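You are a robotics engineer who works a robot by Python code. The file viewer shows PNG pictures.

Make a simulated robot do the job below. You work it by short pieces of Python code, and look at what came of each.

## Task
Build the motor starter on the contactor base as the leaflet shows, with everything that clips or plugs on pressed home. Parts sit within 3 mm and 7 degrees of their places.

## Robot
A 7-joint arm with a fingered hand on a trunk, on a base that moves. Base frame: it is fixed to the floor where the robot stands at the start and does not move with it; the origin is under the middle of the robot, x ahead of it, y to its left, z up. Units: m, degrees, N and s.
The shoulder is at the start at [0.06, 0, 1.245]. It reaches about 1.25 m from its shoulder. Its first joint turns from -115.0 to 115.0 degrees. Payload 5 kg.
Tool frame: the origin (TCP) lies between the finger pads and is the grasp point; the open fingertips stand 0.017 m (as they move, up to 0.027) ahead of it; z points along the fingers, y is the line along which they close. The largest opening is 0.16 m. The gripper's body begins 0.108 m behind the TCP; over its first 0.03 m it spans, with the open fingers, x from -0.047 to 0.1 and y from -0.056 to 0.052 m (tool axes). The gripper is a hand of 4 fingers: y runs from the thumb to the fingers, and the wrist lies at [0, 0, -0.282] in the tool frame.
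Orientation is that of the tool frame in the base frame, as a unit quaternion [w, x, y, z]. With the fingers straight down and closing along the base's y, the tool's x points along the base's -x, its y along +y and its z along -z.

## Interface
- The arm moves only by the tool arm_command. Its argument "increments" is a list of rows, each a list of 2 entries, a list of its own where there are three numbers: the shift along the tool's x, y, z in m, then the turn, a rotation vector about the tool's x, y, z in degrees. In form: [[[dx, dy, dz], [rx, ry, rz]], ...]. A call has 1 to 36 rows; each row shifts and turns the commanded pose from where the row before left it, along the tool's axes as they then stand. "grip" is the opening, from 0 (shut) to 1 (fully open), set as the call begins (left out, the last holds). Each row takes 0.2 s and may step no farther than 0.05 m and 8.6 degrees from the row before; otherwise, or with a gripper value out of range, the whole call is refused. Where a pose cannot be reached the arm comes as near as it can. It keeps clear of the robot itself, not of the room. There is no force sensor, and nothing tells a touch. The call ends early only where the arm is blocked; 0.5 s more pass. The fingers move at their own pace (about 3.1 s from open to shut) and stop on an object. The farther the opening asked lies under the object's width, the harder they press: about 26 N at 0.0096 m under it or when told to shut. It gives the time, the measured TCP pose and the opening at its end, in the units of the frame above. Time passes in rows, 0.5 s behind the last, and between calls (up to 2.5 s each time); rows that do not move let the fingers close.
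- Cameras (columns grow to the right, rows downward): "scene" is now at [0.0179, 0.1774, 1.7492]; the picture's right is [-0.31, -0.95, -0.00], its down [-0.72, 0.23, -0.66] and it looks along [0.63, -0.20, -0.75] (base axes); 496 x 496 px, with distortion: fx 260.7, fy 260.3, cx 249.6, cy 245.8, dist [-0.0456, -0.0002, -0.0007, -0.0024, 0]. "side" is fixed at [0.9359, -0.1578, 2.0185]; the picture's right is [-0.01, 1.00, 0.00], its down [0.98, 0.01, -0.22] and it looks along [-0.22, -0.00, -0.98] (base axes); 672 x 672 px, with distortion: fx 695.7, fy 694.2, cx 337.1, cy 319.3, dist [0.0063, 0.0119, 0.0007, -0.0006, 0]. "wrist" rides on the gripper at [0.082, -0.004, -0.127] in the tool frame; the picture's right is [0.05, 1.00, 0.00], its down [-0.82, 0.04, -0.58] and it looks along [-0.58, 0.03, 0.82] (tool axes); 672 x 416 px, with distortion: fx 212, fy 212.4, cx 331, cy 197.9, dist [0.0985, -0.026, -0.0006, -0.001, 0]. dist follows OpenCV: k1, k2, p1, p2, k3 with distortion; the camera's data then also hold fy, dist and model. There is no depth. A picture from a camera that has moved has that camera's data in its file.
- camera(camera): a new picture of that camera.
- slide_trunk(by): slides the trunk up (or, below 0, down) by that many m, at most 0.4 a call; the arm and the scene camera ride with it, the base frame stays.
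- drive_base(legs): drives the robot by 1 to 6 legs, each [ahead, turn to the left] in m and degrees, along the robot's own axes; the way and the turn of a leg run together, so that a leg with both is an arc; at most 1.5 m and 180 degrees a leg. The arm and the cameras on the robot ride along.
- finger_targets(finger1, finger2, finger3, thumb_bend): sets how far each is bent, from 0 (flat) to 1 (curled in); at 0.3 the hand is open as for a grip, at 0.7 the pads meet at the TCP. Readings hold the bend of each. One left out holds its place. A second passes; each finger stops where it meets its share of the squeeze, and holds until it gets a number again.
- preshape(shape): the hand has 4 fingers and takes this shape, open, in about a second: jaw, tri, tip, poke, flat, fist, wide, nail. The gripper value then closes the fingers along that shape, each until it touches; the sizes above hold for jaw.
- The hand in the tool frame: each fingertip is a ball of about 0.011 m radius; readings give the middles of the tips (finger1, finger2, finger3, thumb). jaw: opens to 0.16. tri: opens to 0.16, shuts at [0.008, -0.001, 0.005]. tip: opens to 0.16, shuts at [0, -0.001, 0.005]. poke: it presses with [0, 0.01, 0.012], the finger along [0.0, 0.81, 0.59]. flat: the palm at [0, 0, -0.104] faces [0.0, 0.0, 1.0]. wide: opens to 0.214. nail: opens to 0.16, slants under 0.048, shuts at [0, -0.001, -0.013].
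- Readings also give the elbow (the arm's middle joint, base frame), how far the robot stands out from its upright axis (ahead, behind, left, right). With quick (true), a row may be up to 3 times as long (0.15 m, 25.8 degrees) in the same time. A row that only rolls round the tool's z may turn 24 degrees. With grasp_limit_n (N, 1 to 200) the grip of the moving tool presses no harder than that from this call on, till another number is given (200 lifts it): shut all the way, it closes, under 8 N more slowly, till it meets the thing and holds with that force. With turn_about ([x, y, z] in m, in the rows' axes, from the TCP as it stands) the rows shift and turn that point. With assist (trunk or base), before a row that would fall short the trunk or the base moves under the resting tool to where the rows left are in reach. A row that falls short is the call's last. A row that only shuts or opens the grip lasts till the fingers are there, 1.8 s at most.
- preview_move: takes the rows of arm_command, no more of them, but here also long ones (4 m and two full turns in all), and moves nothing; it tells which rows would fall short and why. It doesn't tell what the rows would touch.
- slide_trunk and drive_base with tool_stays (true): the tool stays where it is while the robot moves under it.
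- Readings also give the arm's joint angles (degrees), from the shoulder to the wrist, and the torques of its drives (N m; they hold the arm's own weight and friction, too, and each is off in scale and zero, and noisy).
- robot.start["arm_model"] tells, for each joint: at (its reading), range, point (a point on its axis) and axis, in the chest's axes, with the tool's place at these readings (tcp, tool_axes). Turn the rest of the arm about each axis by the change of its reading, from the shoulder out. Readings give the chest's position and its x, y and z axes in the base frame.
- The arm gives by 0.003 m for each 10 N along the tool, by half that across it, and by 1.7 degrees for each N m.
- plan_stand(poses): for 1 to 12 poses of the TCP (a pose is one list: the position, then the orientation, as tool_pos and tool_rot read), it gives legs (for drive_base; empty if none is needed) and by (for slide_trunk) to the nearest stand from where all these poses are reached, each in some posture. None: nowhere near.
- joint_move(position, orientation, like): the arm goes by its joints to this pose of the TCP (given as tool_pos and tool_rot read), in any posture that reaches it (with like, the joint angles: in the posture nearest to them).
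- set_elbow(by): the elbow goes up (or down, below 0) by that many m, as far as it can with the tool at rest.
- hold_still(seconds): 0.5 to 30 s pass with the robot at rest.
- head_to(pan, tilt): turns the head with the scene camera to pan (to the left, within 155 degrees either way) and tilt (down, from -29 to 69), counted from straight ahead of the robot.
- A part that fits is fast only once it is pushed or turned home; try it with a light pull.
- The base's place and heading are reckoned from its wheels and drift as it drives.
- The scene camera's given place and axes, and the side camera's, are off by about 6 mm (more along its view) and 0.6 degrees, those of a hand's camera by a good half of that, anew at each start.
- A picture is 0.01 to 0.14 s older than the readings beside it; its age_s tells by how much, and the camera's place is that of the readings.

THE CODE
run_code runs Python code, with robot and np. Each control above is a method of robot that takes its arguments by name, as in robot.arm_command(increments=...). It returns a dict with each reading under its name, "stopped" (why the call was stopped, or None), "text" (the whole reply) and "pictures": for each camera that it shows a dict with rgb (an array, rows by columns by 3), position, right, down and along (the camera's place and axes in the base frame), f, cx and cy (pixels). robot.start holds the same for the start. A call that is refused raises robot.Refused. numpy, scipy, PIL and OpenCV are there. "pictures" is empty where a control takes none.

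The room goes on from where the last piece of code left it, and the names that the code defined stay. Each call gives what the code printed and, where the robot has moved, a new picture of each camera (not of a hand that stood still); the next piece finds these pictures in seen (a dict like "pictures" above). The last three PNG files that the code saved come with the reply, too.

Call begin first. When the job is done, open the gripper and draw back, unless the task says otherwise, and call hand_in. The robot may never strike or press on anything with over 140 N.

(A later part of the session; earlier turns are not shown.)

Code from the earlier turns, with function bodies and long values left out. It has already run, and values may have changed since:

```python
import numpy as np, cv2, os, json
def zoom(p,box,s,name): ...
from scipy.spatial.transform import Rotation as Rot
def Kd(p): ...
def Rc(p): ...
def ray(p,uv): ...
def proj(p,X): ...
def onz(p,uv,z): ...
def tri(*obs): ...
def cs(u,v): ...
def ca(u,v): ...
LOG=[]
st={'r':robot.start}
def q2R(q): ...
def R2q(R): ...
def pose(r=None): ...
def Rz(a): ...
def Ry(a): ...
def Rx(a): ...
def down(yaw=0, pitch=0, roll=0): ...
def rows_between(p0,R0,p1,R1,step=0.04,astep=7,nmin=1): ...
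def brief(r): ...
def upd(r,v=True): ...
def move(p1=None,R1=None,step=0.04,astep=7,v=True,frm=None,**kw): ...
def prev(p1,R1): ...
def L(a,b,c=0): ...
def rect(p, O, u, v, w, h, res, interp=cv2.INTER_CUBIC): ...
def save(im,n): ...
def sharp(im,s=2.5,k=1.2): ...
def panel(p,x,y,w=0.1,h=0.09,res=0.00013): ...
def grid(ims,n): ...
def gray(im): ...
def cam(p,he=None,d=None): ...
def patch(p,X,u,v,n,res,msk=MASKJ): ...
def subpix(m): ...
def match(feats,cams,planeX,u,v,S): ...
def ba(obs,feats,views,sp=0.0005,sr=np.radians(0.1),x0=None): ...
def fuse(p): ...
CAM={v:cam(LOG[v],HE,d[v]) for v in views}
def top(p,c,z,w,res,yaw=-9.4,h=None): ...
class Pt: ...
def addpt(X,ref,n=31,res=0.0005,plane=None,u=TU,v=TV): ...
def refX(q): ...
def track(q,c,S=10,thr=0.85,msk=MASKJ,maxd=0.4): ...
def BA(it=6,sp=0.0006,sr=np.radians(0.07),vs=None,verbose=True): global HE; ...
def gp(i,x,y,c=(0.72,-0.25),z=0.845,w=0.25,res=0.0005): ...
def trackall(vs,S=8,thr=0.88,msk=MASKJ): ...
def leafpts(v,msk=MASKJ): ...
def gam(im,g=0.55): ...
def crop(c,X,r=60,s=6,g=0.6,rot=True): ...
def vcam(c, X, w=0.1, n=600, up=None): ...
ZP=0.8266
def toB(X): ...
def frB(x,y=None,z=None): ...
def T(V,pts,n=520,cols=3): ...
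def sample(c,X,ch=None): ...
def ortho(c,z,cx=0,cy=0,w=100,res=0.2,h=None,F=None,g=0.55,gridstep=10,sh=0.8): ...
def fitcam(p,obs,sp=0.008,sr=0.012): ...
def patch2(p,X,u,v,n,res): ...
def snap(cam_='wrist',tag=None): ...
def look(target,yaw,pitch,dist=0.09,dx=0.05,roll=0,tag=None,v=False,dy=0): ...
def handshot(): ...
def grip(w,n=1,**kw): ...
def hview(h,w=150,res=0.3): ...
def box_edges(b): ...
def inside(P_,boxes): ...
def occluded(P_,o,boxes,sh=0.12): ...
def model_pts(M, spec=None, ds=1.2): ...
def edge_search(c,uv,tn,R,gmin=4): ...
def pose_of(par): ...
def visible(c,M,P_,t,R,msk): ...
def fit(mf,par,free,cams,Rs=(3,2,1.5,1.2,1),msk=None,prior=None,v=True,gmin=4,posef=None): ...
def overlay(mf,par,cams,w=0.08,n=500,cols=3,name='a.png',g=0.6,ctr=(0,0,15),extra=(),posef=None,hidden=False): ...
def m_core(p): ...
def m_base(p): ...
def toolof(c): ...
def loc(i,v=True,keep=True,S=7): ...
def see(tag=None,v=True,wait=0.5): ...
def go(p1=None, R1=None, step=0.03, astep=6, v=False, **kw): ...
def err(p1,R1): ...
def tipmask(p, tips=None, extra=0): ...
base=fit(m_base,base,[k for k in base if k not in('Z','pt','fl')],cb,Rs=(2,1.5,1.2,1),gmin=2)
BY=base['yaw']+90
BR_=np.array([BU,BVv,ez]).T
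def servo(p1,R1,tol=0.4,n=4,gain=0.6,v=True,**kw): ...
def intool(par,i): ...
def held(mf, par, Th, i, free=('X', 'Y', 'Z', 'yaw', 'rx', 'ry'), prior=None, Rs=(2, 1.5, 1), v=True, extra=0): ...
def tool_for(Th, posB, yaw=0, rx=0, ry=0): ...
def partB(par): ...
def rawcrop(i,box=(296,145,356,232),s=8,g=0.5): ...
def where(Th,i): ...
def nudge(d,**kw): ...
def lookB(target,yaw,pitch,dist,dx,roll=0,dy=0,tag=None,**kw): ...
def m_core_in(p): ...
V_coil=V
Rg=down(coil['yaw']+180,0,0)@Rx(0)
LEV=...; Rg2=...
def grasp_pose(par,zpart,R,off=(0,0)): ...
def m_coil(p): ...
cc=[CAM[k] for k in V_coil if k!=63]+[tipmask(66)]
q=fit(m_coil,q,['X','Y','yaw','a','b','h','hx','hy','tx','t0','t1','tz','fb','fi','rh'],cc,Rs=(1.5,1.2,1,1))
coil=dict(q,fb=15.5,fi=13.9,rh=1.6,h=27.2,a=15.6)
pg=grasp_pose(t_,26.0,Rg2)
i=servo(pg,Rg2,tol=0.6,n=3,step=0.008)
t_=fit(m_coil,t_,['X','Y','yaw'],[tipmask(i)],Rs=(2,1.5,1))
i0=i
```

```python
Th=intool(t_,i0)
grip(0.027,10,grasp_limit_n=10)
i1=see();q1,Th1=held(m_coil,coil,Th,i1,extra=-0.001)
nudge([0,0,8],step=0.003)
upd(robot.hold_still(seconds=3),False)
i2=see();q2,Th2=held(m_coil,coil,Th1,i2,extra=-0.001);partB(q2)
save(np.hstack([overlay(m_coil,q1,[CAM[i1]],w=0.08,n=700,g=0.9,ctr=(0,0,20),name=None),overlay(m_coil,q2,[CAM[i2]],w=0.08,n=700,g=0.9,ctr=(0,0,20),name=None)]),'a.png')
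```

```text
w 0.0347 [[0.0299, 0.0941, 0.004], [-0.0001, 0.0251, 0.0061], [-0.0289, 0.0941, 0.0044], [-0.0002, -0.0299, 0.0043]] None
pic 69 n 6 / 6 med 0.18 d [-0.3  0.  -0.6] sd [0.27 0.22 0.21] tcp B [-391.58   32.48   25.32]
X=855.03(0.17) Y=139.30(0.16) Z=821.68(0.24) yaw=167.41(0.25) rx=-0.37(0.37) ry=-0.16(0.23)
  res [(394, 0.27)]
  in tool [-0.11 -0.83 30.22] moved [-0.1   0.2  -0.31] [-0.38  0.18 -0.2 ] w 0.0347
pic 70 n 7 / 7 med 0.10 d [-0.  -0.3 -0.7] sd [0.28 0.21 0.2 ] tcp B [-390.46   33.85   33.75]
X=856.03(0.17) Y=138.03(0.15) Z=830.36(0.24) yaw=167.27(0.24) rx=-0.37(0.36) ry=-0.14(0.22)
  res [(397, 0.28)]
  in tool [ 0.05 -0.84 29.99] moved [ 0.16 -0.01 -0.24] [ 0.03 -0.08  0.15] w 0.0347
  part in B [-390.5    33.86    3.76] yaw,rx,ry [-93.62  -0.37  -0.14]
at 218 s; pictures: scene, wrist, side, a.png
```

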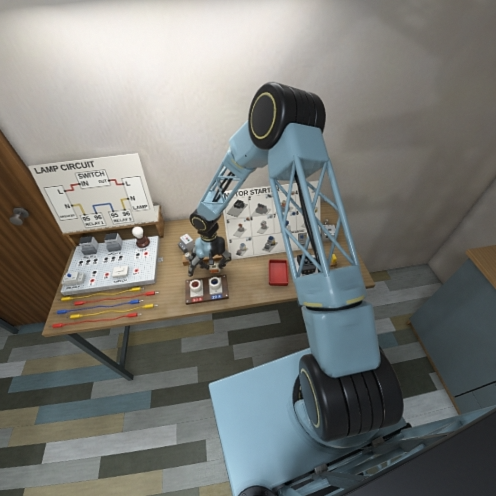

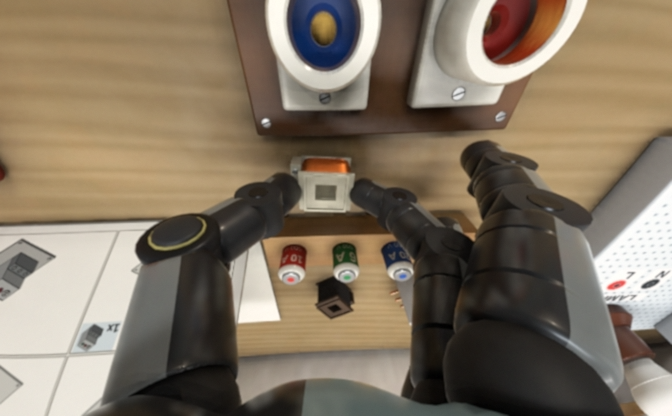

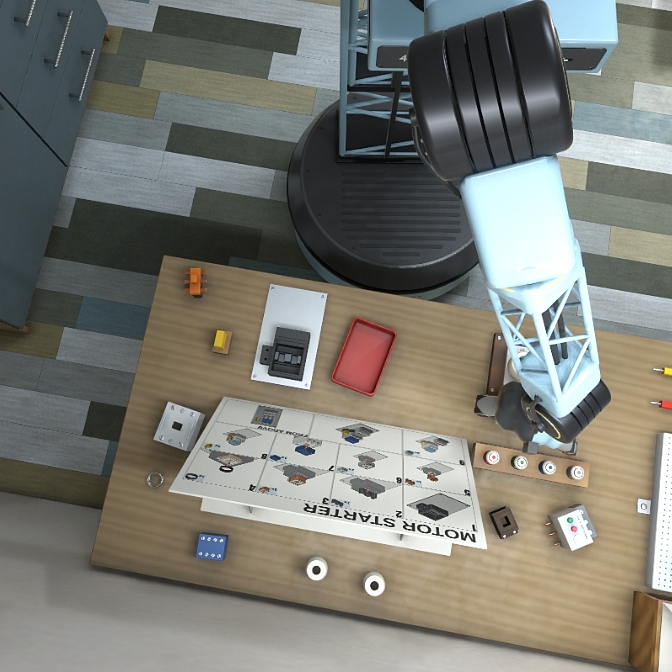

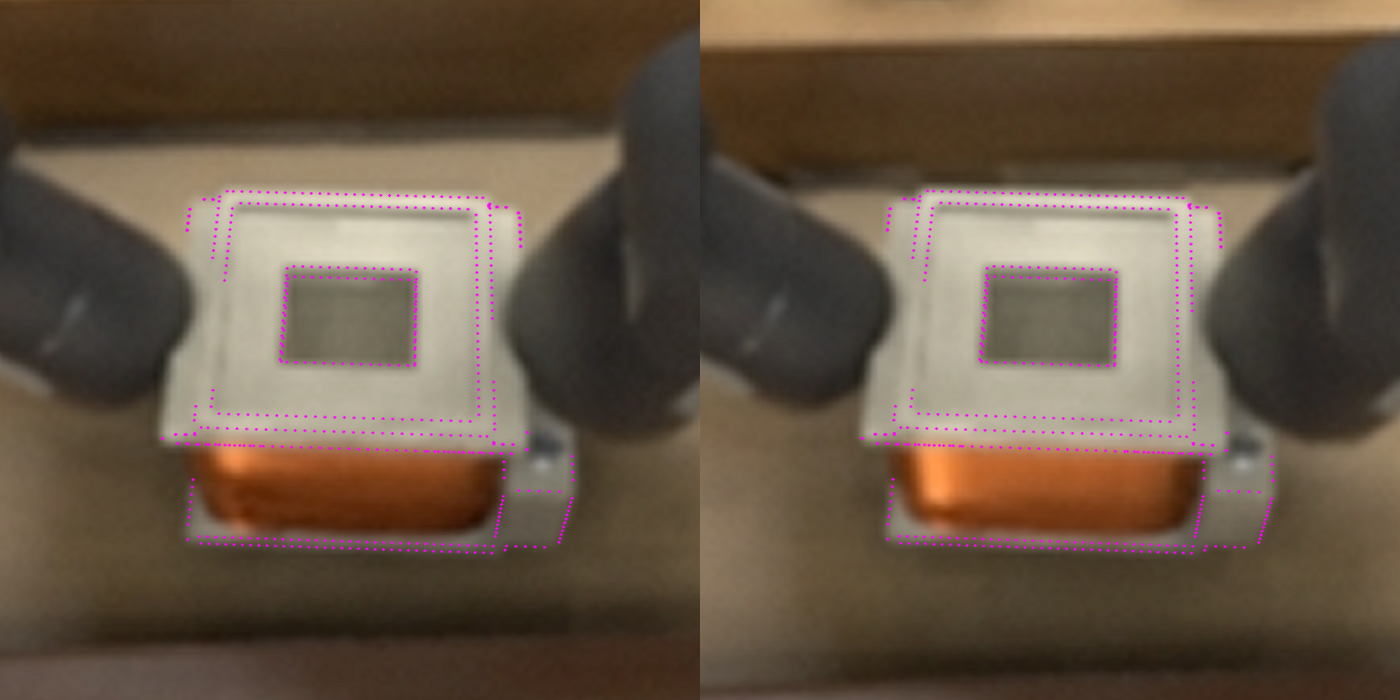

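```python
Th=(0.5*(Th[0]+Th1[0])+0*Th2[0],Rot.from_matrix([Th[1],Th1[1],Th2[1]]).mean().as_matrix())
nudge([0,0,85],step=0.02)
p1,R1=tool_for(Th,(-200,0,90),0)
go(p1,R1,step=0.02,astep=4,v=True)
p1,R1=tool_for(Th,(0.3,0,70),0);go(p1,R1,step=0.02,v=True)
p1,R1=tool_for(Th,(0.3,0,42),0);i=servo(p1,R1,step=0.008,tol=0.5,n=3)
q2,Th2=held(m_coil,coil,Th,i,extra=-0.001,prior=dict(Z=0.5));partB(q2)
_=overlay(m_coil,q2,[CAM[i]],w=0.1,n=900,g=0.6,ctr=(0,0,5),extra=[(m_base,base,(0,255,0))])
```

```text
t 224.5 pos [ 0.791  -0.0443  0.9462] z [-0.023  0.012 -1.   ] yaw 80.9 w 0.0335 stop None q [45.1, 49.5, 51.0, 118.3, -57.7, 43.6, -127.4]
  err mm [-1.2  0.6 -0.8] deg [ 0.23 -0.03 -0.1 ]
t 227.2 pos [ 0.7602 -0.2425  0.9291] z [-0.022  0.013 -1.   ] yaw 80.8 w 0.034 stop None q [63.2, 52.1, 49.4, 115.0, -58.5, 44.4, -147.7]
  err mm [-0.3  0.1  2.1] deg [ 0.3  -0.12 -0.19]
pic 71   err B mm [-0.77 -1.   -0.31] deg [-0.03  0.27 -0.15]
pic 72   err B mm [-0.45  0.14 -0.63] deg [-0.12 -0.21  0.35]
pic 73   err B mm [-0.47  0.26  1.02] deg [-0.06  0.28 -0.16]
X=761.23(0.15) Y=-241.56(0.18) Z=869.52(0.23) yaw=-99.49(0.25) rx=1.33(0.34) ry=0.86(0.26)
  res [(392, 0.31)]
  in tool [-0.44 -1.04 30.48] moved [-0.38 -0.1   0.1 ] [ 1.4  -0.58  0.19] w 0.034
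  part in B [-0.7   0.33 42.92] yaw,rx,ry [-0.38  1.33  0.86]
at 231 s; pictures: scene, wrist, side, a.png
```

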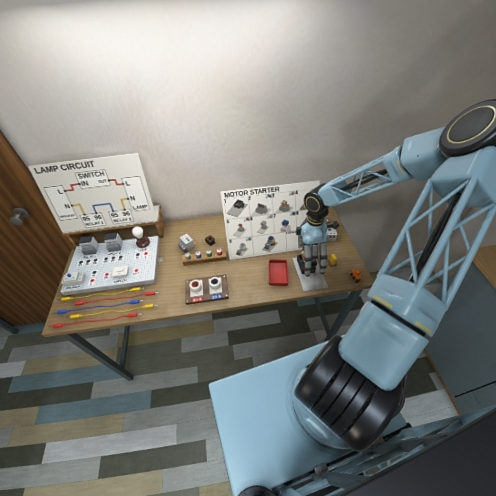

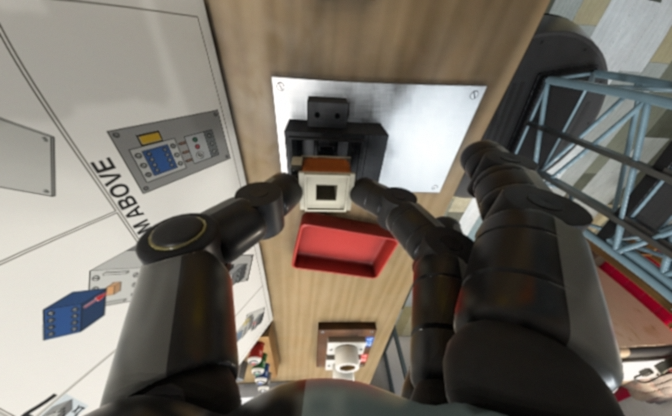

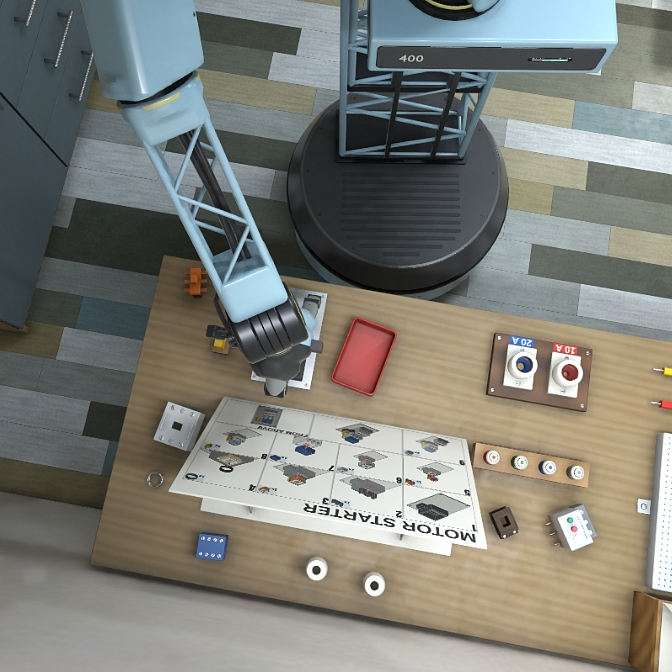

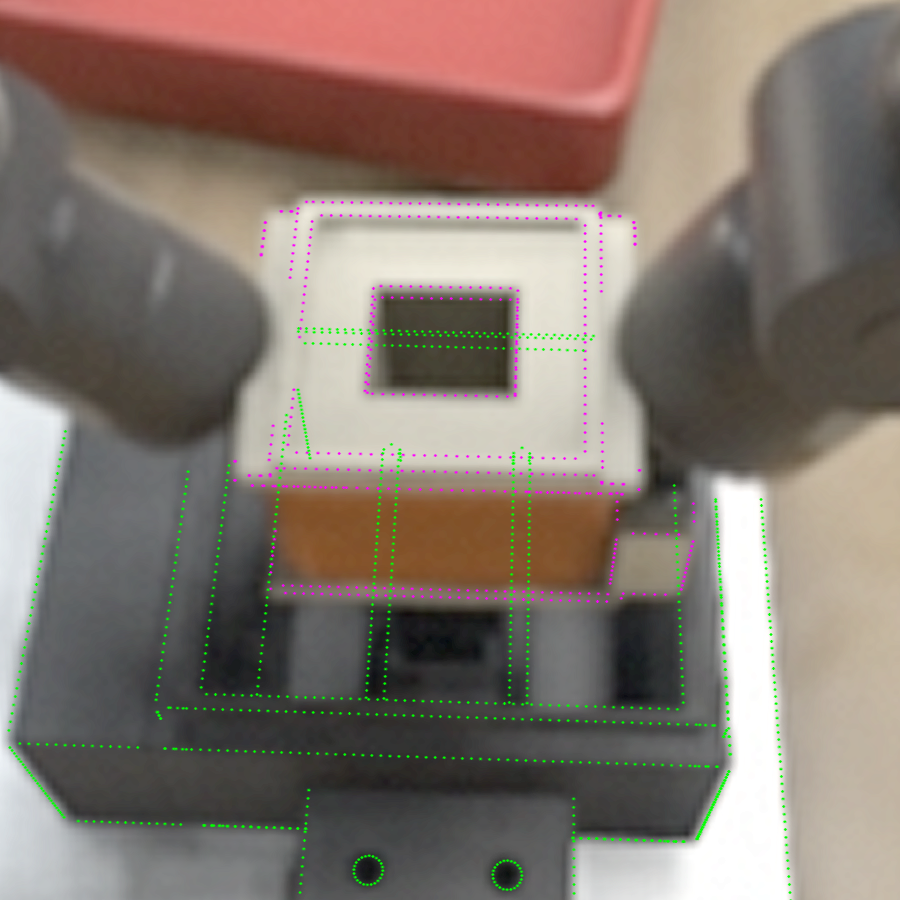

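```python
def avgT(*Ts): return (np.mean([t[0] for t in Ts],0),Rot.from_matrix([t[1] for t in Ts]).mean().as_matrix())
Th=avgT(Th,Th2,Th2)
def descend(Th,xy,zs,yaw=0,gain=0.55,agai=0.5,rx=0,ry=0,stopz=1.3,v=True):
    # step the held part down through the heights zs, correcting sideways as it goes
    lag=0
    for z in zs:
        p,R=st['est'];p1,R1=tool_for(Th,(xy[0],xy[1],z),yaw,rx,ry)
        part=p+R@Th[0];e=toB(frB(xy[0],xy[1],z))-toB(part)
        R2=Rot.from_rotvec(agai*Rot.from_matrix(R1@R.T).as_rotvec()).as_matrix()@R
        part2=part+BR_@np.array([gain*e[0],gain*e[1],e[2]])/1000
        go(part2-R2@Th[0],R2,step=0.003);i=see(v=False);print('pic',i,'aim z',z,end='');b=where(Th,i)
        if b[2]-z>stopz: print('  held up');break
    return i,b
i,b=descend(Th,(0.35,0),[38,35,32,30.5])
q2,Th2=held(m_coil,coil,Th,i,extra=-0.001,prior=dict(Z=0.5));partB(q2)
_=overlay(m_coil,q2,[CAM[i]],w=0.1,n=900,g=0.6,ctr=(0,0,5),extra=[(m_base,base,(0,255,0))])
```

```text
pic 74 aim z 38  held part in B [ 0.13 -0.62 37.48] yaw,rx,ry [0.2  0.78 0.16]
pic 75 aim z 35  held part in B [-0.62  0.84 35.48] yaw,rx,ry [-0.29  0.28  0.27]
pic 76 aim z 32  held part in B [ 0.88 -0.22 31.49] yaw,rx,ry [ 0.23  0.19 -0.24]
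pic 77 aim z 30.5  held part in B [ 0.98 -0.   30.16] yaw,rx,ry [ 0.22  0.18 -0.25]
X=760.54(0.16) Y=-243.65(0.19) Z=857.13(0.24) yaw=-98.82(0.25) rx=0.48(0.36) ry=-0.93(0.24)
  res [(391, 0.3)]
  in tool [ 0.18 -0.96 30.09] moved [ 0.5   0.04 -0.36] [ 0.3   0.69 -0.04] w 0.034
  part in B [ 1.47 -0.02 30.53] yaw,rx,ry [ 0.29  0.48 -0.93]
at 236 s; pictures: scene, wrist, side, a.png
```

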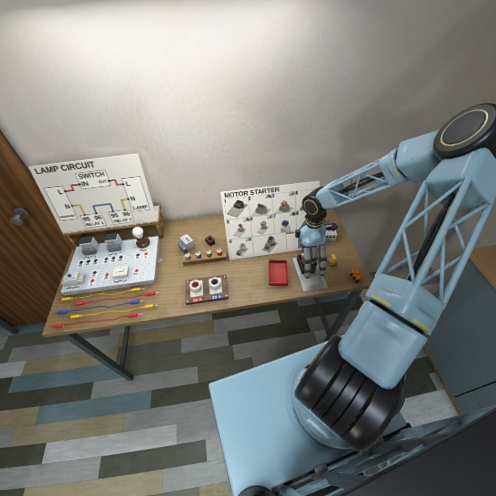

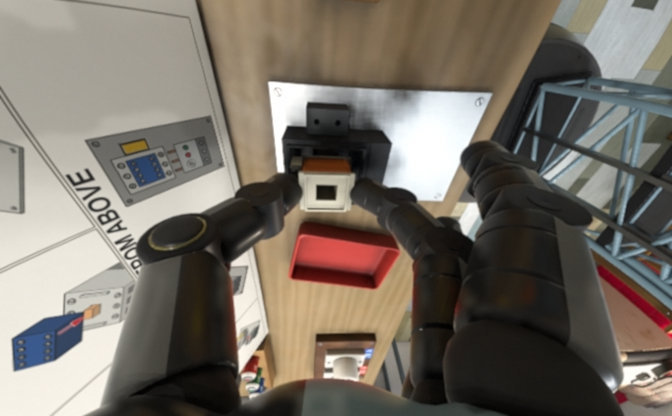

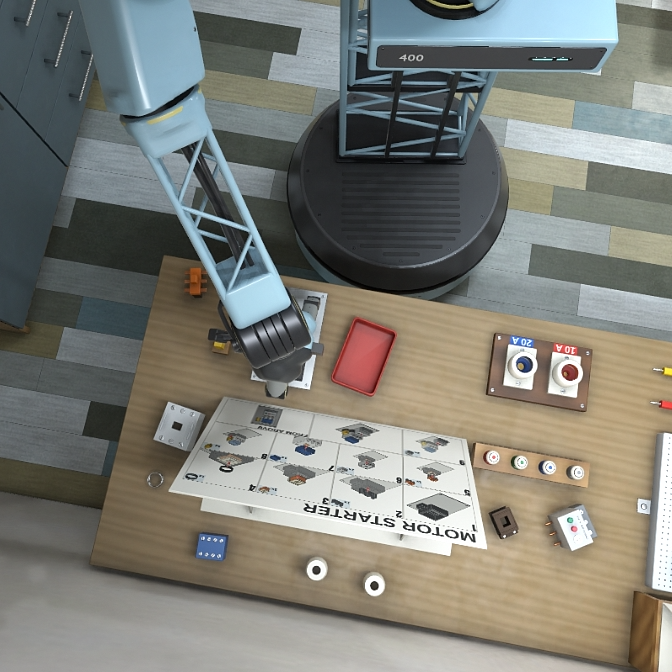

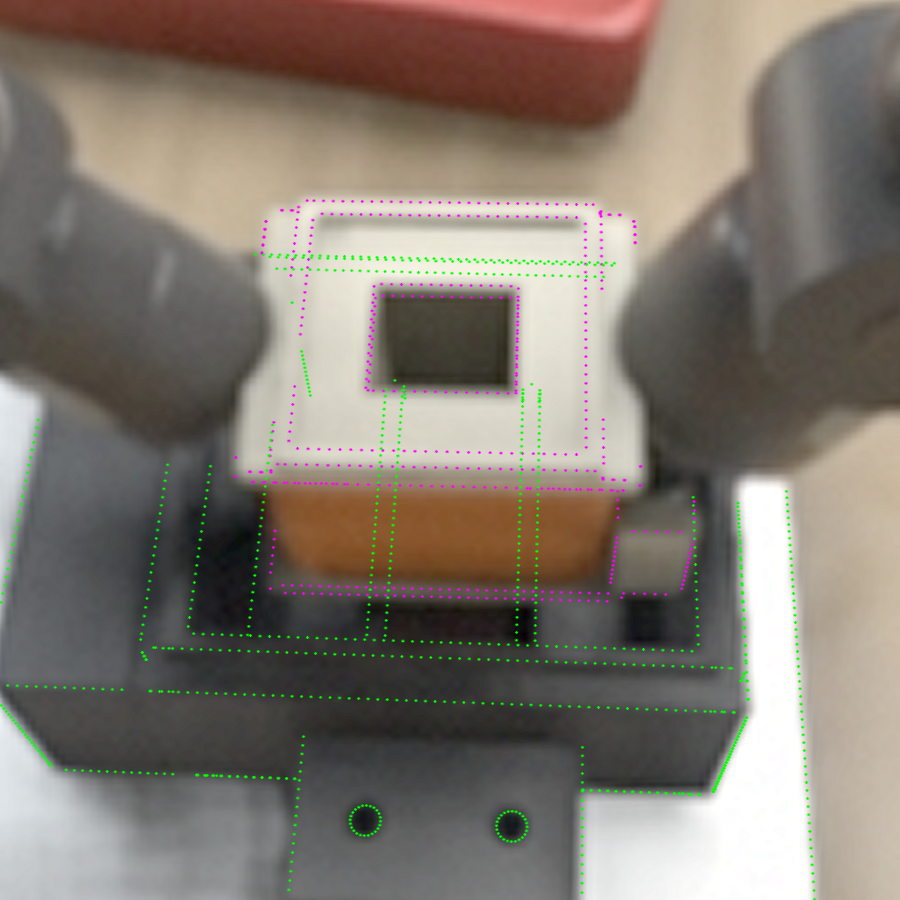

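```python
Th=avgT(Th,Th,Th2)
i,b=descend(Th,(0.35,0),[29.8,29.5],agai=0)
if abs(b[0]-0.35)<0.55 and abs(b[1])<0.55:
    i,b=descend(Th,(0.35,0),[27.5,25.5,23.5],agai=0,gain=0.3)
q2,Th2=held(m_coil,coil,Th,i,extra=-0.001,prior=dict(Z=0.5));partB(q2)
_=overlay(m_coil,q2,[CAM[i]],w=0.1,n=900,g=0.6,ctr=(0,0,5),extra=[(m_base,base,(0,255,0))])
```

```text
pic 78 aim z 29.8  held part in B [ 1.23  0.07 29.96] yaw,rx,ry [ 0.24  0.28 -0.47]
pic 79 aim z 29.5  held part in B [ 0.38  0.32 29.59] yaw,rx,ry [ 0.24  0.28 -0.47]
pic 80 aim z 27.5  held part in B [ 0.3  -0.59 27.19] yaw,rx,ry [ 0.23  0.31 -0.46]
pic 81 aim z 25.5  held part in B [ 0.44 -0.4  25.8 ] yaw,rx,ry [ 0.23  0.31 -0.46]
pic 82 aim z 23.5  held part in B [ 0.25  0.63 23.81] yaw,rx,ry [ 0.23  0.29 -0.46]
X=761.57(0.20) Y=-242.77(0.25) Z=850.51(0.26) yaw=-98.66(0.25) rx=-0.06(0.44) ry=-0.56(0.30)
  res [(376, 0.25)]
  in tool [ 0.05 -1.22 30.21] moved [ 0.2  -0.23 -0.12] [-0.35  0.11 -0.21] w 0.0334
  part in B [ 0.44  0.86 23.91] yaw,rx,ry [ 0.44 -0.06 -0.56]
at 241 s; pictures: scene, wrist, side, a.png
```

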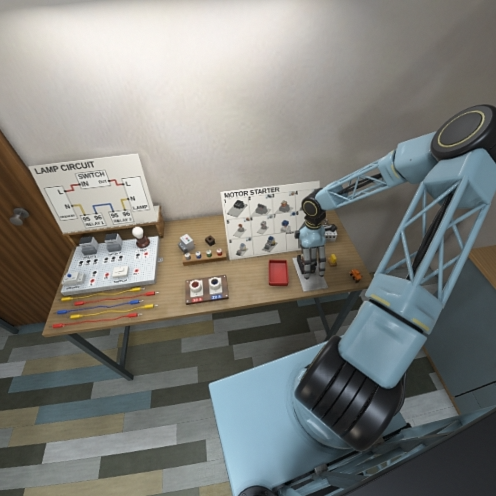

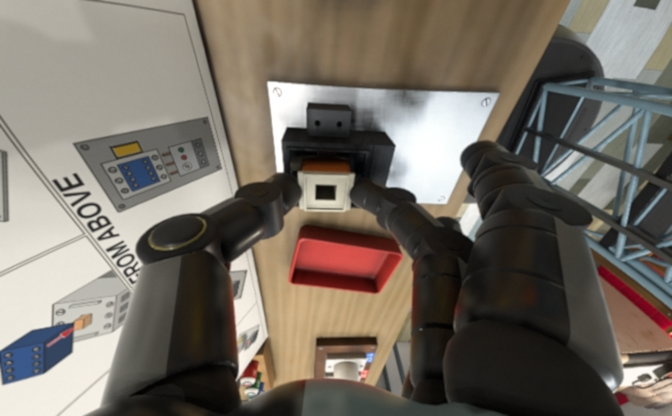

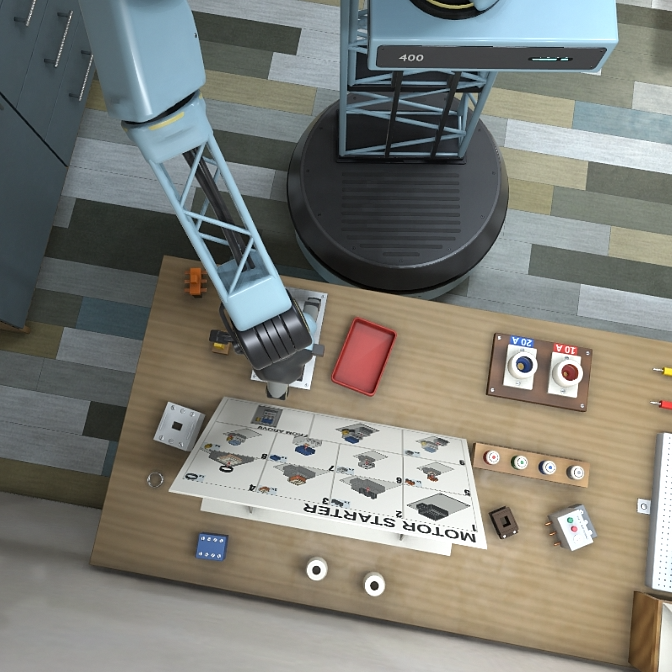

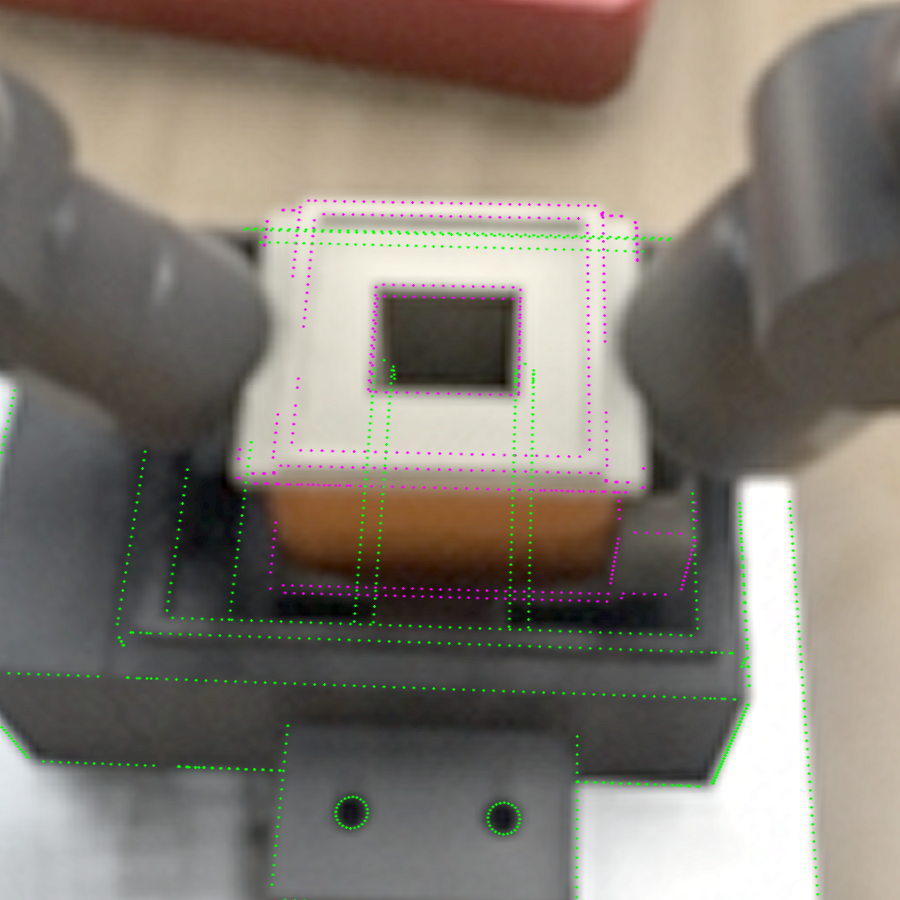

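```python
i,b=descend(Th,(0.35,0),[22,20.8],agai=0,gain=0.3)
q2,Th2=held(m_coil,coil,Th,i,extra=-0.001,prior=dict(Z=0.5));partB(q2)
grip(0.048,8);i=see()
coilF=dict(coil,X=frB(0.35,0,0)[0]*1000,Y=frB(0.35,0,0)[1]*1000,Z=ZP*1000+10.5,yaw=BY-90)
_=overlay(m_coil,coilF,[CAM[i]],w=0.1,n=900,g=0.6,ctr=(0,0,20),extra=[(m_base,base,(0,255,0))])
```

```text
pic 83 aim z 22  held part in B [ 0.44  0.67 21.72] yaw,rx,ry [ 0.23  0.29 -0.46]
pic 84 aim z 20.8  held part in B [ 0.36 -0.18 20.52] yaw,rx,ry [ 0.24  0.33 -0.46]
X=760.70(0.22) Y=-242.90(0.27) Z=847.40(0.27) yaw=-98.71(0.25) rx=-0.09(0.51) ry=-0.66(0.32)
  res [(361, 0.26)]
  in tool [ 0.2  -1.18 30.04] moved [ 0.35 -0.19 -0.29] [-0.42  0.2  -0.15] w 0.0334
  part in B [ 0.71  0.02 20.8 ] yaw,rx,ry [ 0.39 -0.09 -0.66]
w 0.0486 [[0.0308, 0.1248, -0.0152], [0.0004, 0.0345, 0.0062], [-0.0301, 0.1253, -0.0146], [0.0001, -0.037, 0.0032]] None
pic 85 n 34 / 34 med 0.08 d [-0.2 -0.2  0.5] sd [0.04 0.03 0.04] tcp B [ 0.33 -0.06 50.94]
at 246 s; pictures: scene, wrist, side, a.png
```

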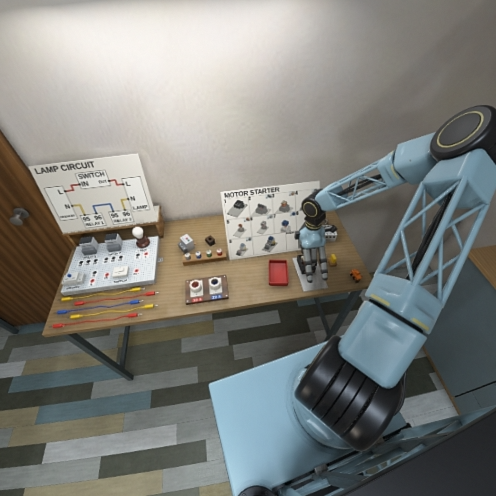

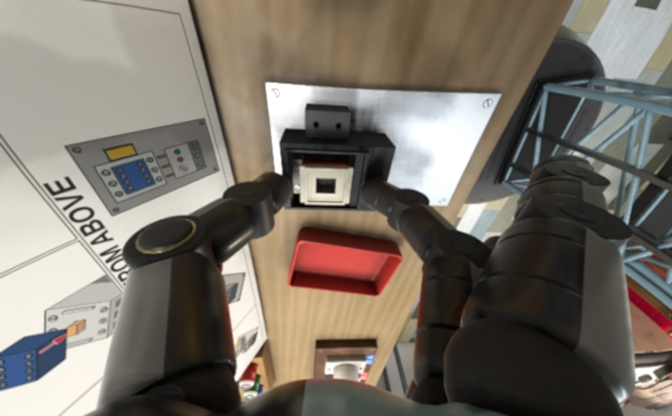

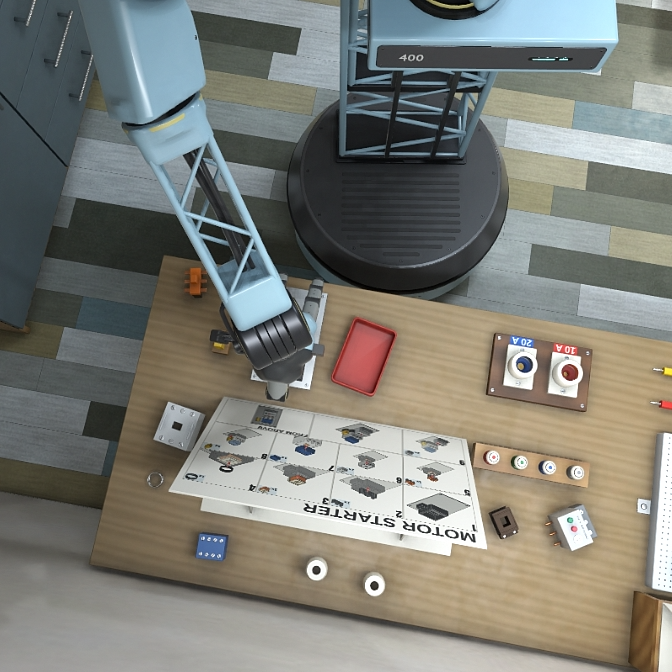

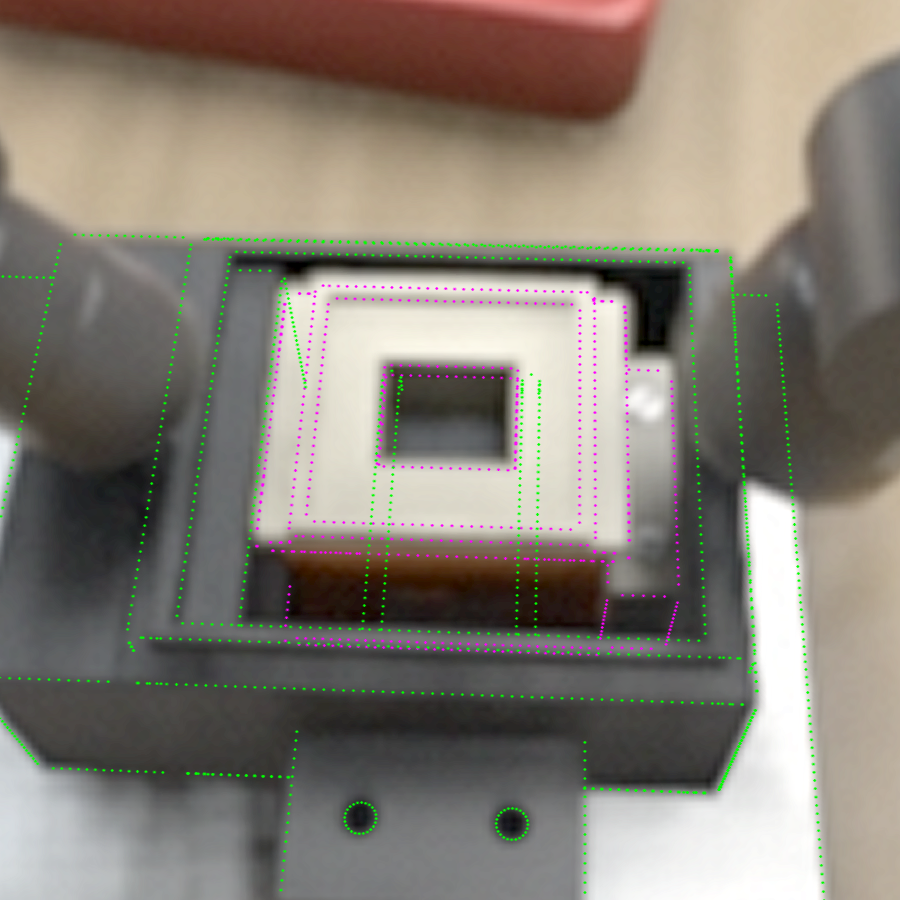

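```python
nudge([0,0,35],step=0.01)
V=[lookB((0,0,38),90,0,50,70),lookB((0,0,38),45,15,60,10),lookB((0,0,38),0,25,60,10)]
cc=[tipmask(k) for k in V+[85]]
def m_coil_in(p):
    M=m_coil(p);M['occ']=M['occ']+[(-40,-23.6,-40,40,-10,23.5),(23.6,40,-40,40,-10,23.5),(-40,40,26.8,40,-10,23.5),(-40,40,-40,-21,-10,20),(-40,40,-40,40,-10,9)];return M
coilF=fit(m_coil_in,coilF,['X','Y','Z','yaw','rx','ry'],cc,Rs=(2,1.5,1));partB(coilF)
t,R=pose_of(coilF);print('top centre',toB(t+R[:,2]*0.0272))
_=overlay(m_coil_in,coilF,cc,w=0.08,n=600,cols=2,g=0.8,ctr=(0,0,25))
```

```text
pic 86 n 32 / 33 med 0.08 d [-0.7  0.4  0.1] sd [0.05 0.04 0.07] tcp B [-69.73  -1.49  89.09]
pic 87 n 72 / 73 med 0.09 d [ 0.3 -0.3  0.6] sd [0.05 0.06 0.1 ] tcp B [ 4.1  -2.79 97.84]
pic 88 n 77 / 77 med 0.10 d [-0.4  0.5 -0. ] sd [0.07 0.09 0.12] tcp B [ -0.2  -15.58  96.78]
X=760.91(0.07) Y=-242.86(0.11) Z=838.93(0.05) yaw=-99.22(0.09) rx=0.97(0.16) ry=0.13(0.22)
  res [(441, 0.17), (402, 0.38), (356, 0.35), (395, 0.27)]
  part in B [ 0.64  0.22 12.33] yaw,rx,ry [-0.11  0.97  0.13]
top centre [ 0.6985 -0.2433 39.5271]
at 254 s; pictures: scene, wrist, side, a.png
```

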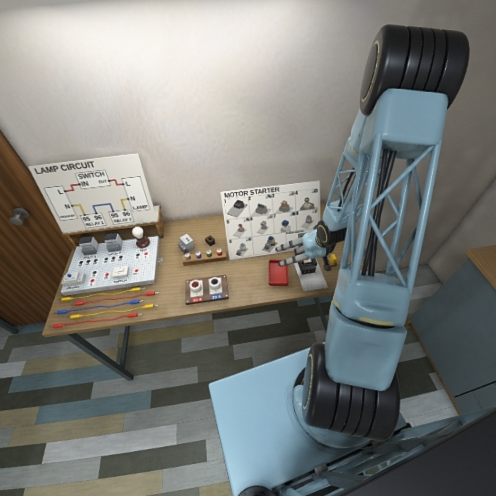

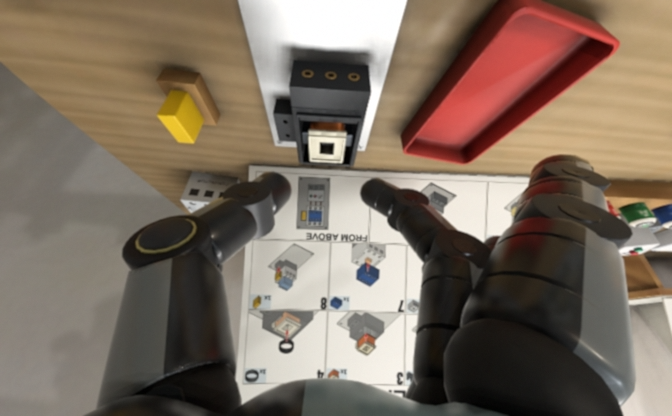

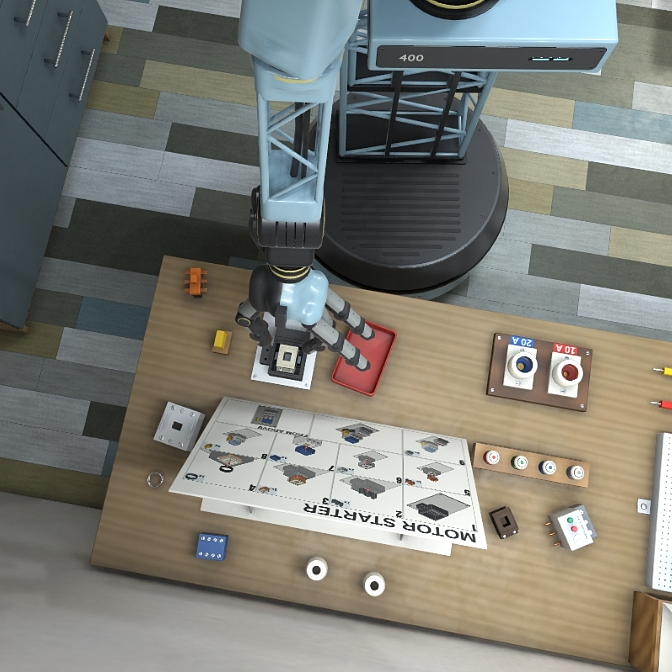

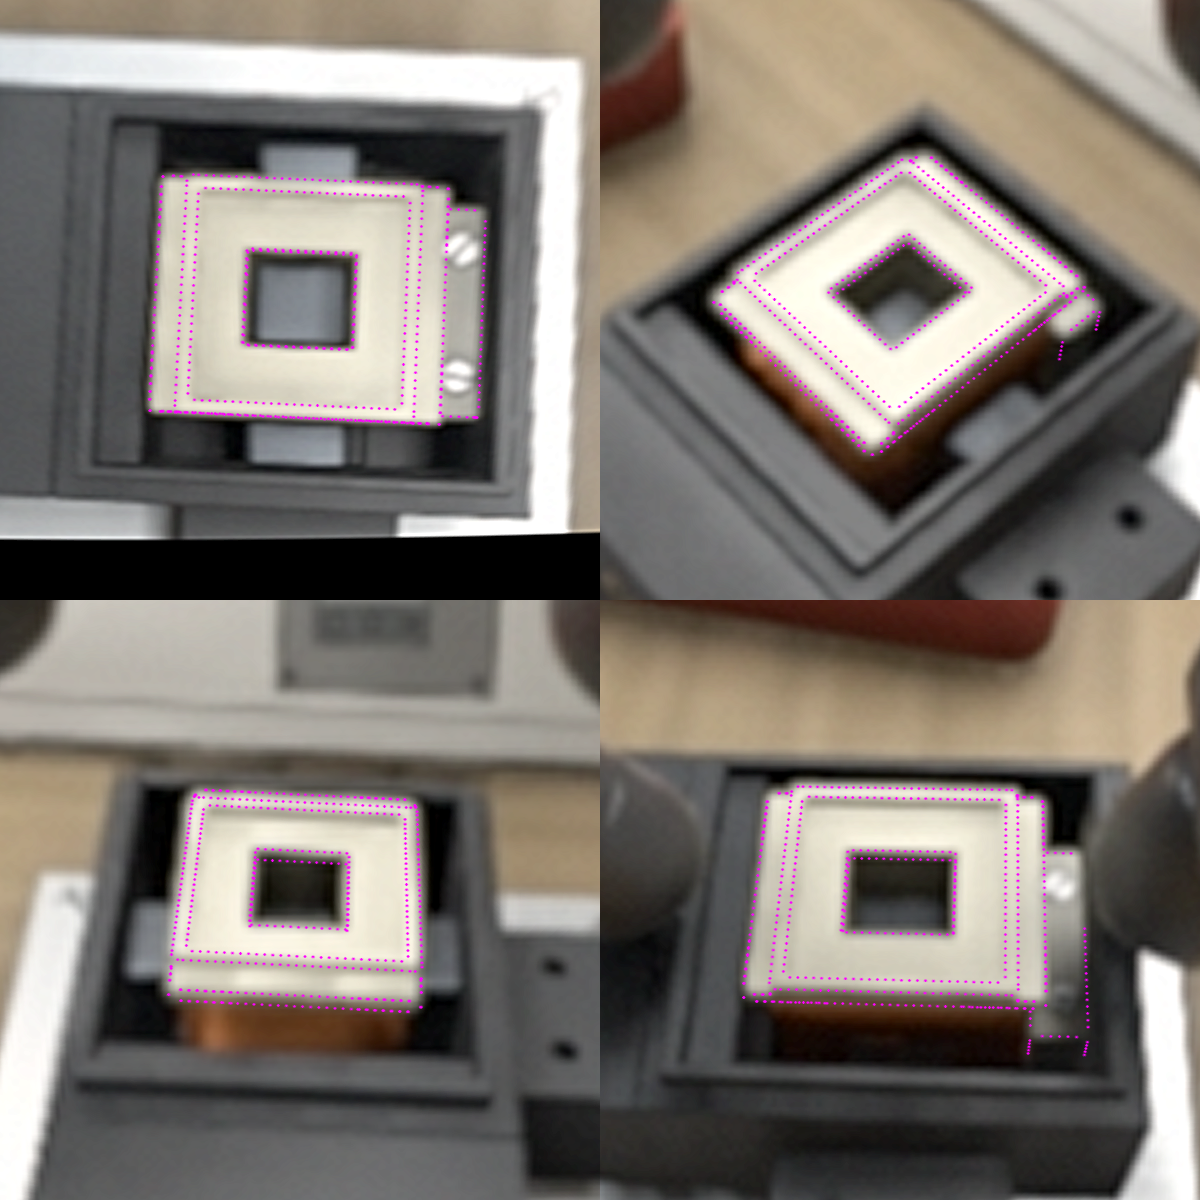

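```python
def hand_spheres(w=None,shape=None,squeeze=False):
    w=st['r']['gripper_width'] if w is None else w;shape=shape or st['r']['shape'];S=[]
    def chain(pts,r0,r1,n):
        pts=np.array(pts,float)
        for k,(A,B) in enumerate(zip(pts[:-1],pts[1:])):
            for t in np.linspace(0,1,5): S.append((*(A+(B-A)*t),r0 if k==0 else r1,n))
    h=w*500;zt=(-12,-13.5) if shape=='nail' else (6,4)
    def fin(x,h): 
        k=(h+11+(27 if shape=='nail' else 17),-19 if shape=='nail' else -11)
        return [(x,h+11,zt[0]),(x,*k),(x,max(46+h*0.55,k[0]-5),-50),(x,37,-103)]
    chain(fin(0,h),11,12,1)
    k=(-h-12.6-(24 if shape=='nail' else 12),-19 if shape=='nail' else -16)
    chain([(0,-h-12.6,zt[1]),(0,*k),(0,min(-58-h*0.5,k[0]),-56),(0,-37,-108)],12.6,15.5,2)
    for x in(-30,30):
        if shape in('jaw',): chain(fin(x,h),11,12,3)
        else:
            chain([(x,125,-15),(x,100,-37),(x,37,-103)],11,12.5,3)
            if squeeze: chain([(x,94,4),(x,82,-22),(x,37,-103)],11,12.5,3)
    for x in(-25,0,25):
        for y in(-30,0,28):
            for z in(-133,-150): S.append((x,y,z,27,4))
    for x in(55,70,85): S.append((x,-4,-135,22,5))
    for z,r in((-185,38),(-210,42),(-250,60),(-282,72)): S.append((0,0,z,r,6))
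    return np.array(S)
OB={'base':((10,-8,15),(39,41,19),0),'yellow':((120,-9,17),(14,22,24),0),'carrier':((184,-106,15),(17,24,24),0),'cover':((156,145,15),(30,35,21),-9),'blue':((64,324,10),(25,24,17),5),
    'tray':((-127,-3,6),(42,62,12),-9),'rack':((-430,107,20),(98,22,28),0),'fuses':((-445,-58,22),(85,55,30),0),'burnt':((-397,200,11),(22,26,18),30),'relay':((-505,190,20),(40,36,27),30),
    'cap1':((-115,325,15),(18,18,25),0),'cap2':((-213,332,15),(18,18,25),0),'foot':((-113,178,-3),(210,96,2),0)}
def clear(p,R,S,skip=()):
    X=toB(p+S[:,:3]@R.T/1000);r=S[:,3];out={}
    def boxd(X,c,h,Rm): return np.linalg.norm(np.maximum(np.abs((X-c)@Rm)-h,0),axis=1)
    out['leaf']=boxd(X,np.array([-111.5,156.5,126]),np.array([211,149.5,2]),Rx(60))-r
    out['wall']=388-X[:,1]-r
    out['table']=np.where((X[:,0]<250)&(X[:,1]>-160),X[:,2]+5.3-r,999)
    for k,(c,h,a) in OB.items():
        if k not in skip: out[k]=boxd(X,np.array(c),np.array(h),Rz(a))-r
    return {k:(round(float(v.min())),int(S[v.argmin(),4])) for k,v in out.items() if k not in skip}
def chk(p1,R1,skip=(),lim=25,frm=None,**kw):
    p0,R0=frm or st.get('est') or pose();S=hand_spheres(**kw);best={};rv=Rot.from_matrix(R0.T@R1).as_rotvec()
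    for t in np.linspace(0,1,25):
        for k,v in clear(p0+(p1-p0)*t,R0@Rot.from_rotvec(rv*t).as_matrix(),S,skip).items():
            if k not in best or v[0]<best[k][0]: best[k]=v
    return {k:v for k,v in best.items() if v[0]<lim}
def safe(p1,R1,need=10,skip=(),**kw):
    c=chk(p1,R1,skip,need)
    if c: raise RuntimeError('too close %s'%c)
    return go(p1,R1,**kw)
def lookpose(target,yaw,pitch,dist,dx,roll=0,dy=0):
    R=down(BY+yaw,pitch,roll);return frB(*target)-R@np.array([dx,dy,dist])/1000,R
def lookB(target,yaw,pitch,dist,dx,roll=0,dy=0,tag=None,need=10,**kw):
    safe(*lookpose(target,yaw,pitch,dist,dx,roll,dy),need=need,**kw);return see(tag=tag)
SP=(179,236,0);CV=(156,145,25)
plan=[(frB(200,20,170),down(BY)),lookpose(CV,0,25,95,10,0,60),lookpose((215,200,10),-20,15,100,10),lookpose((205,210,10),-60,0,100,0),(frB(235,210,110),down(BY-120)),lookpose((190,200,10),-150,0,90,20),lookpose((179,200,10),-180,0,90,10)]
f=st['est']
for p_,R_ in plan: print(toB(p_).round(0),chk(p_,R_,frm=f));f=(p_,R_)
```

```text
[200.  20. 170.] {}
[216. 114. 115.] {'leaf': (14, 3)}
[209. 185. 109.] {'leaf': (-11, 3)}
[205. 210. 110.] {'leaf': (3, 3)}
[235. 210. 110.] {'leaf': (16, 5)}
[200. 183. 100.] {}
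[179. 190. 100.] {'leaf': (-1, 2)}
at 254 s; pictures: none, as the robot has not moved
```

```python
plan=[(frB(200,20,170),down(BY)),lookpose(CV,0,30,95,10,0,65),(frB(250,190,120),down(BY-20,10)),(frB(245,215,110),down(BY-70)),(frB(245,215,110),down(BY-120)),lookpose((195,205,10),-150,0,80,20),lookpose((205,190,10),-180,15,90,10)]
f=st['est'];okk=True
for p_,R_ in plan:
    c=chk(p_,R_,frm=f);print(toB(p_).round(0),c);f=(p_,R_);okk&=all(v[0]>=15 for v in c.values())
if okk:
    V=[]
    for p_,R_ in plan: go(p_,R_);V.append(see());print(st['r']['joint angles'])
    V_sp=V[1:]
    save(grid([LOG[i]['rgb'][::-1,::-1] for i in V_sp],2),'a.png')
    save(grid([sharp(gam(vcam(CAM[i],frB(179,236,0),0.06,500)['rgb'],0.9),6,0.8) for i in V_sp],3),'b.png')
    save(grid([sharp(gam(vcam(CAM[i],frB(156,145,15),0.11,520)['rgb'],1.0),4,0.8) for i in V_sp],3),'c.png')
```

```text
[200.  20. 170.] {}
[221. 106. 112.] {'leaf': (22, 3)}
[250. 190. 120.] {'leaf': (-3, 3)}
[245. 215. 110.] {}
[245. 215. 110.] {}
[205. 188.  90.] {}
[205. 204. 100.] {'leaf': (23, 2)}
at 254 s; pictures: none, as the robot has not moved
```

```python
plan[2]=(frB(265,150,110),down(BY+15,10))
plan.insert(3,(frB(290,200,110),down(BY-30,0)))
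f=st['est'];okk=True
for p_,R_ in plan:
    c=chk(p_,R_,frm=f);print(toB(p_).round(0),c);f=(p_,R_);okk&=all(v[0]>=15 for v in c.values())
if okk:
    V=[]
    for p_,R_ in plan: go(p_,R_);V.append(see());print(st['r']['joint angles'])
    V_sp=V[1:3]+V[4:]
    save(grid([LOG[i]['rgb'][::-1,::-1] for i in V_sp],2),'a.png')
    save(grid([sharp(gam(vcam(CAM[i],frB(179,236,0),0.06,500)['rgb'],0.9),6,0.8) for i in V_sp],3),'b.png')
    save(grid([sharp(gam(vcam(CAM[i],frB(156,145,15),0.11,520)['rgb'],1.0),4,0.8) for i in V_sp],3),'c.png')
```

```text
[200.  20. 170.] {}
[221. 106. 112.] {'leaf': (22, 3)}
[265. 150. 110.] {'leaf': (15, 3)}
[290. 200. 110.] {}
[245. 215. 110.] {}
[245. 215. 110.] {}
[205. 188.  90.] {}
[205. 204. 100.] {'leaf': (23, 2)}
pic 89 n 13 / 13 med 0.18 d [-0.1  0.3  0.4] sd [0.27 0.25 0.34] tcp B [199.33  18.97 170.39]
[62.4, 43.3, 29.7, 100.5, -29.1, 44.3, -98.7]
pic 90 n 20 / 20 med 0.05 d [0.3 0.8 0.8] sd [0.21 0.11 0.22] tcp B [221.26 106.96 111.97]
[68.0, 50.2, 30.7, 105.5, -33.2, 6.1, -100.2]
pic 91 n 12 / 12 med 0.16 d [0.  0.2 0.4] sd [0.25 0.16 0.28] tcp B [263.02 149.69 109.46]
[64.3, 60.4, 37.1, 79.9, -35.3, 44.3, -116.5]
pic 92 n 0 / 0 med 0.00 d [0. 0. 0.] sd [0.6 0.6 0.6] tcp B [291.24 201.06 109.25]
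[50.5, 66.4, 24.0, 57.3, -25.2, 60.9, -78.2]
pic 93 n 0 / 0 med 0.00 d [0. 0. 0.] sd [0.6 0.6 0.6] tcp B [246.11 213.91 110.13]
[44.3, 63.7, 15.6, 60.5, -16.4, 57.8, -38.9]
pic 94 n 0 / 0 med 0.00 d [0. 0. 0.] sd [0.6 0.6 0.6] tcp B [244.12 216.29 110.37]
[39.6, 62.8, 6.2, 60.8, -6.7, 56.6, 5.9]
pic 95 n 0 / 0 med 0.00 d [-0.5 -0.   0.2] sd [0.6 0.6 0.6] tcp B [204.42 185.43  90.25]
[34.6, 59.0, -0.8, 71.6, 0.8, 49.4, 33.9]
pic 96 n 0 / 0 med 0.00 d [0. 0. 0.] sd [0.6 0.6 0.6] tcp B [204.71 205.22  98.89]
[28.5, 70.3, -10.6, 47.9, 4.3, 75.8, 64.1]
at 273 s; pictures: scene, wrist, side, a.png, b.png, c.png
```

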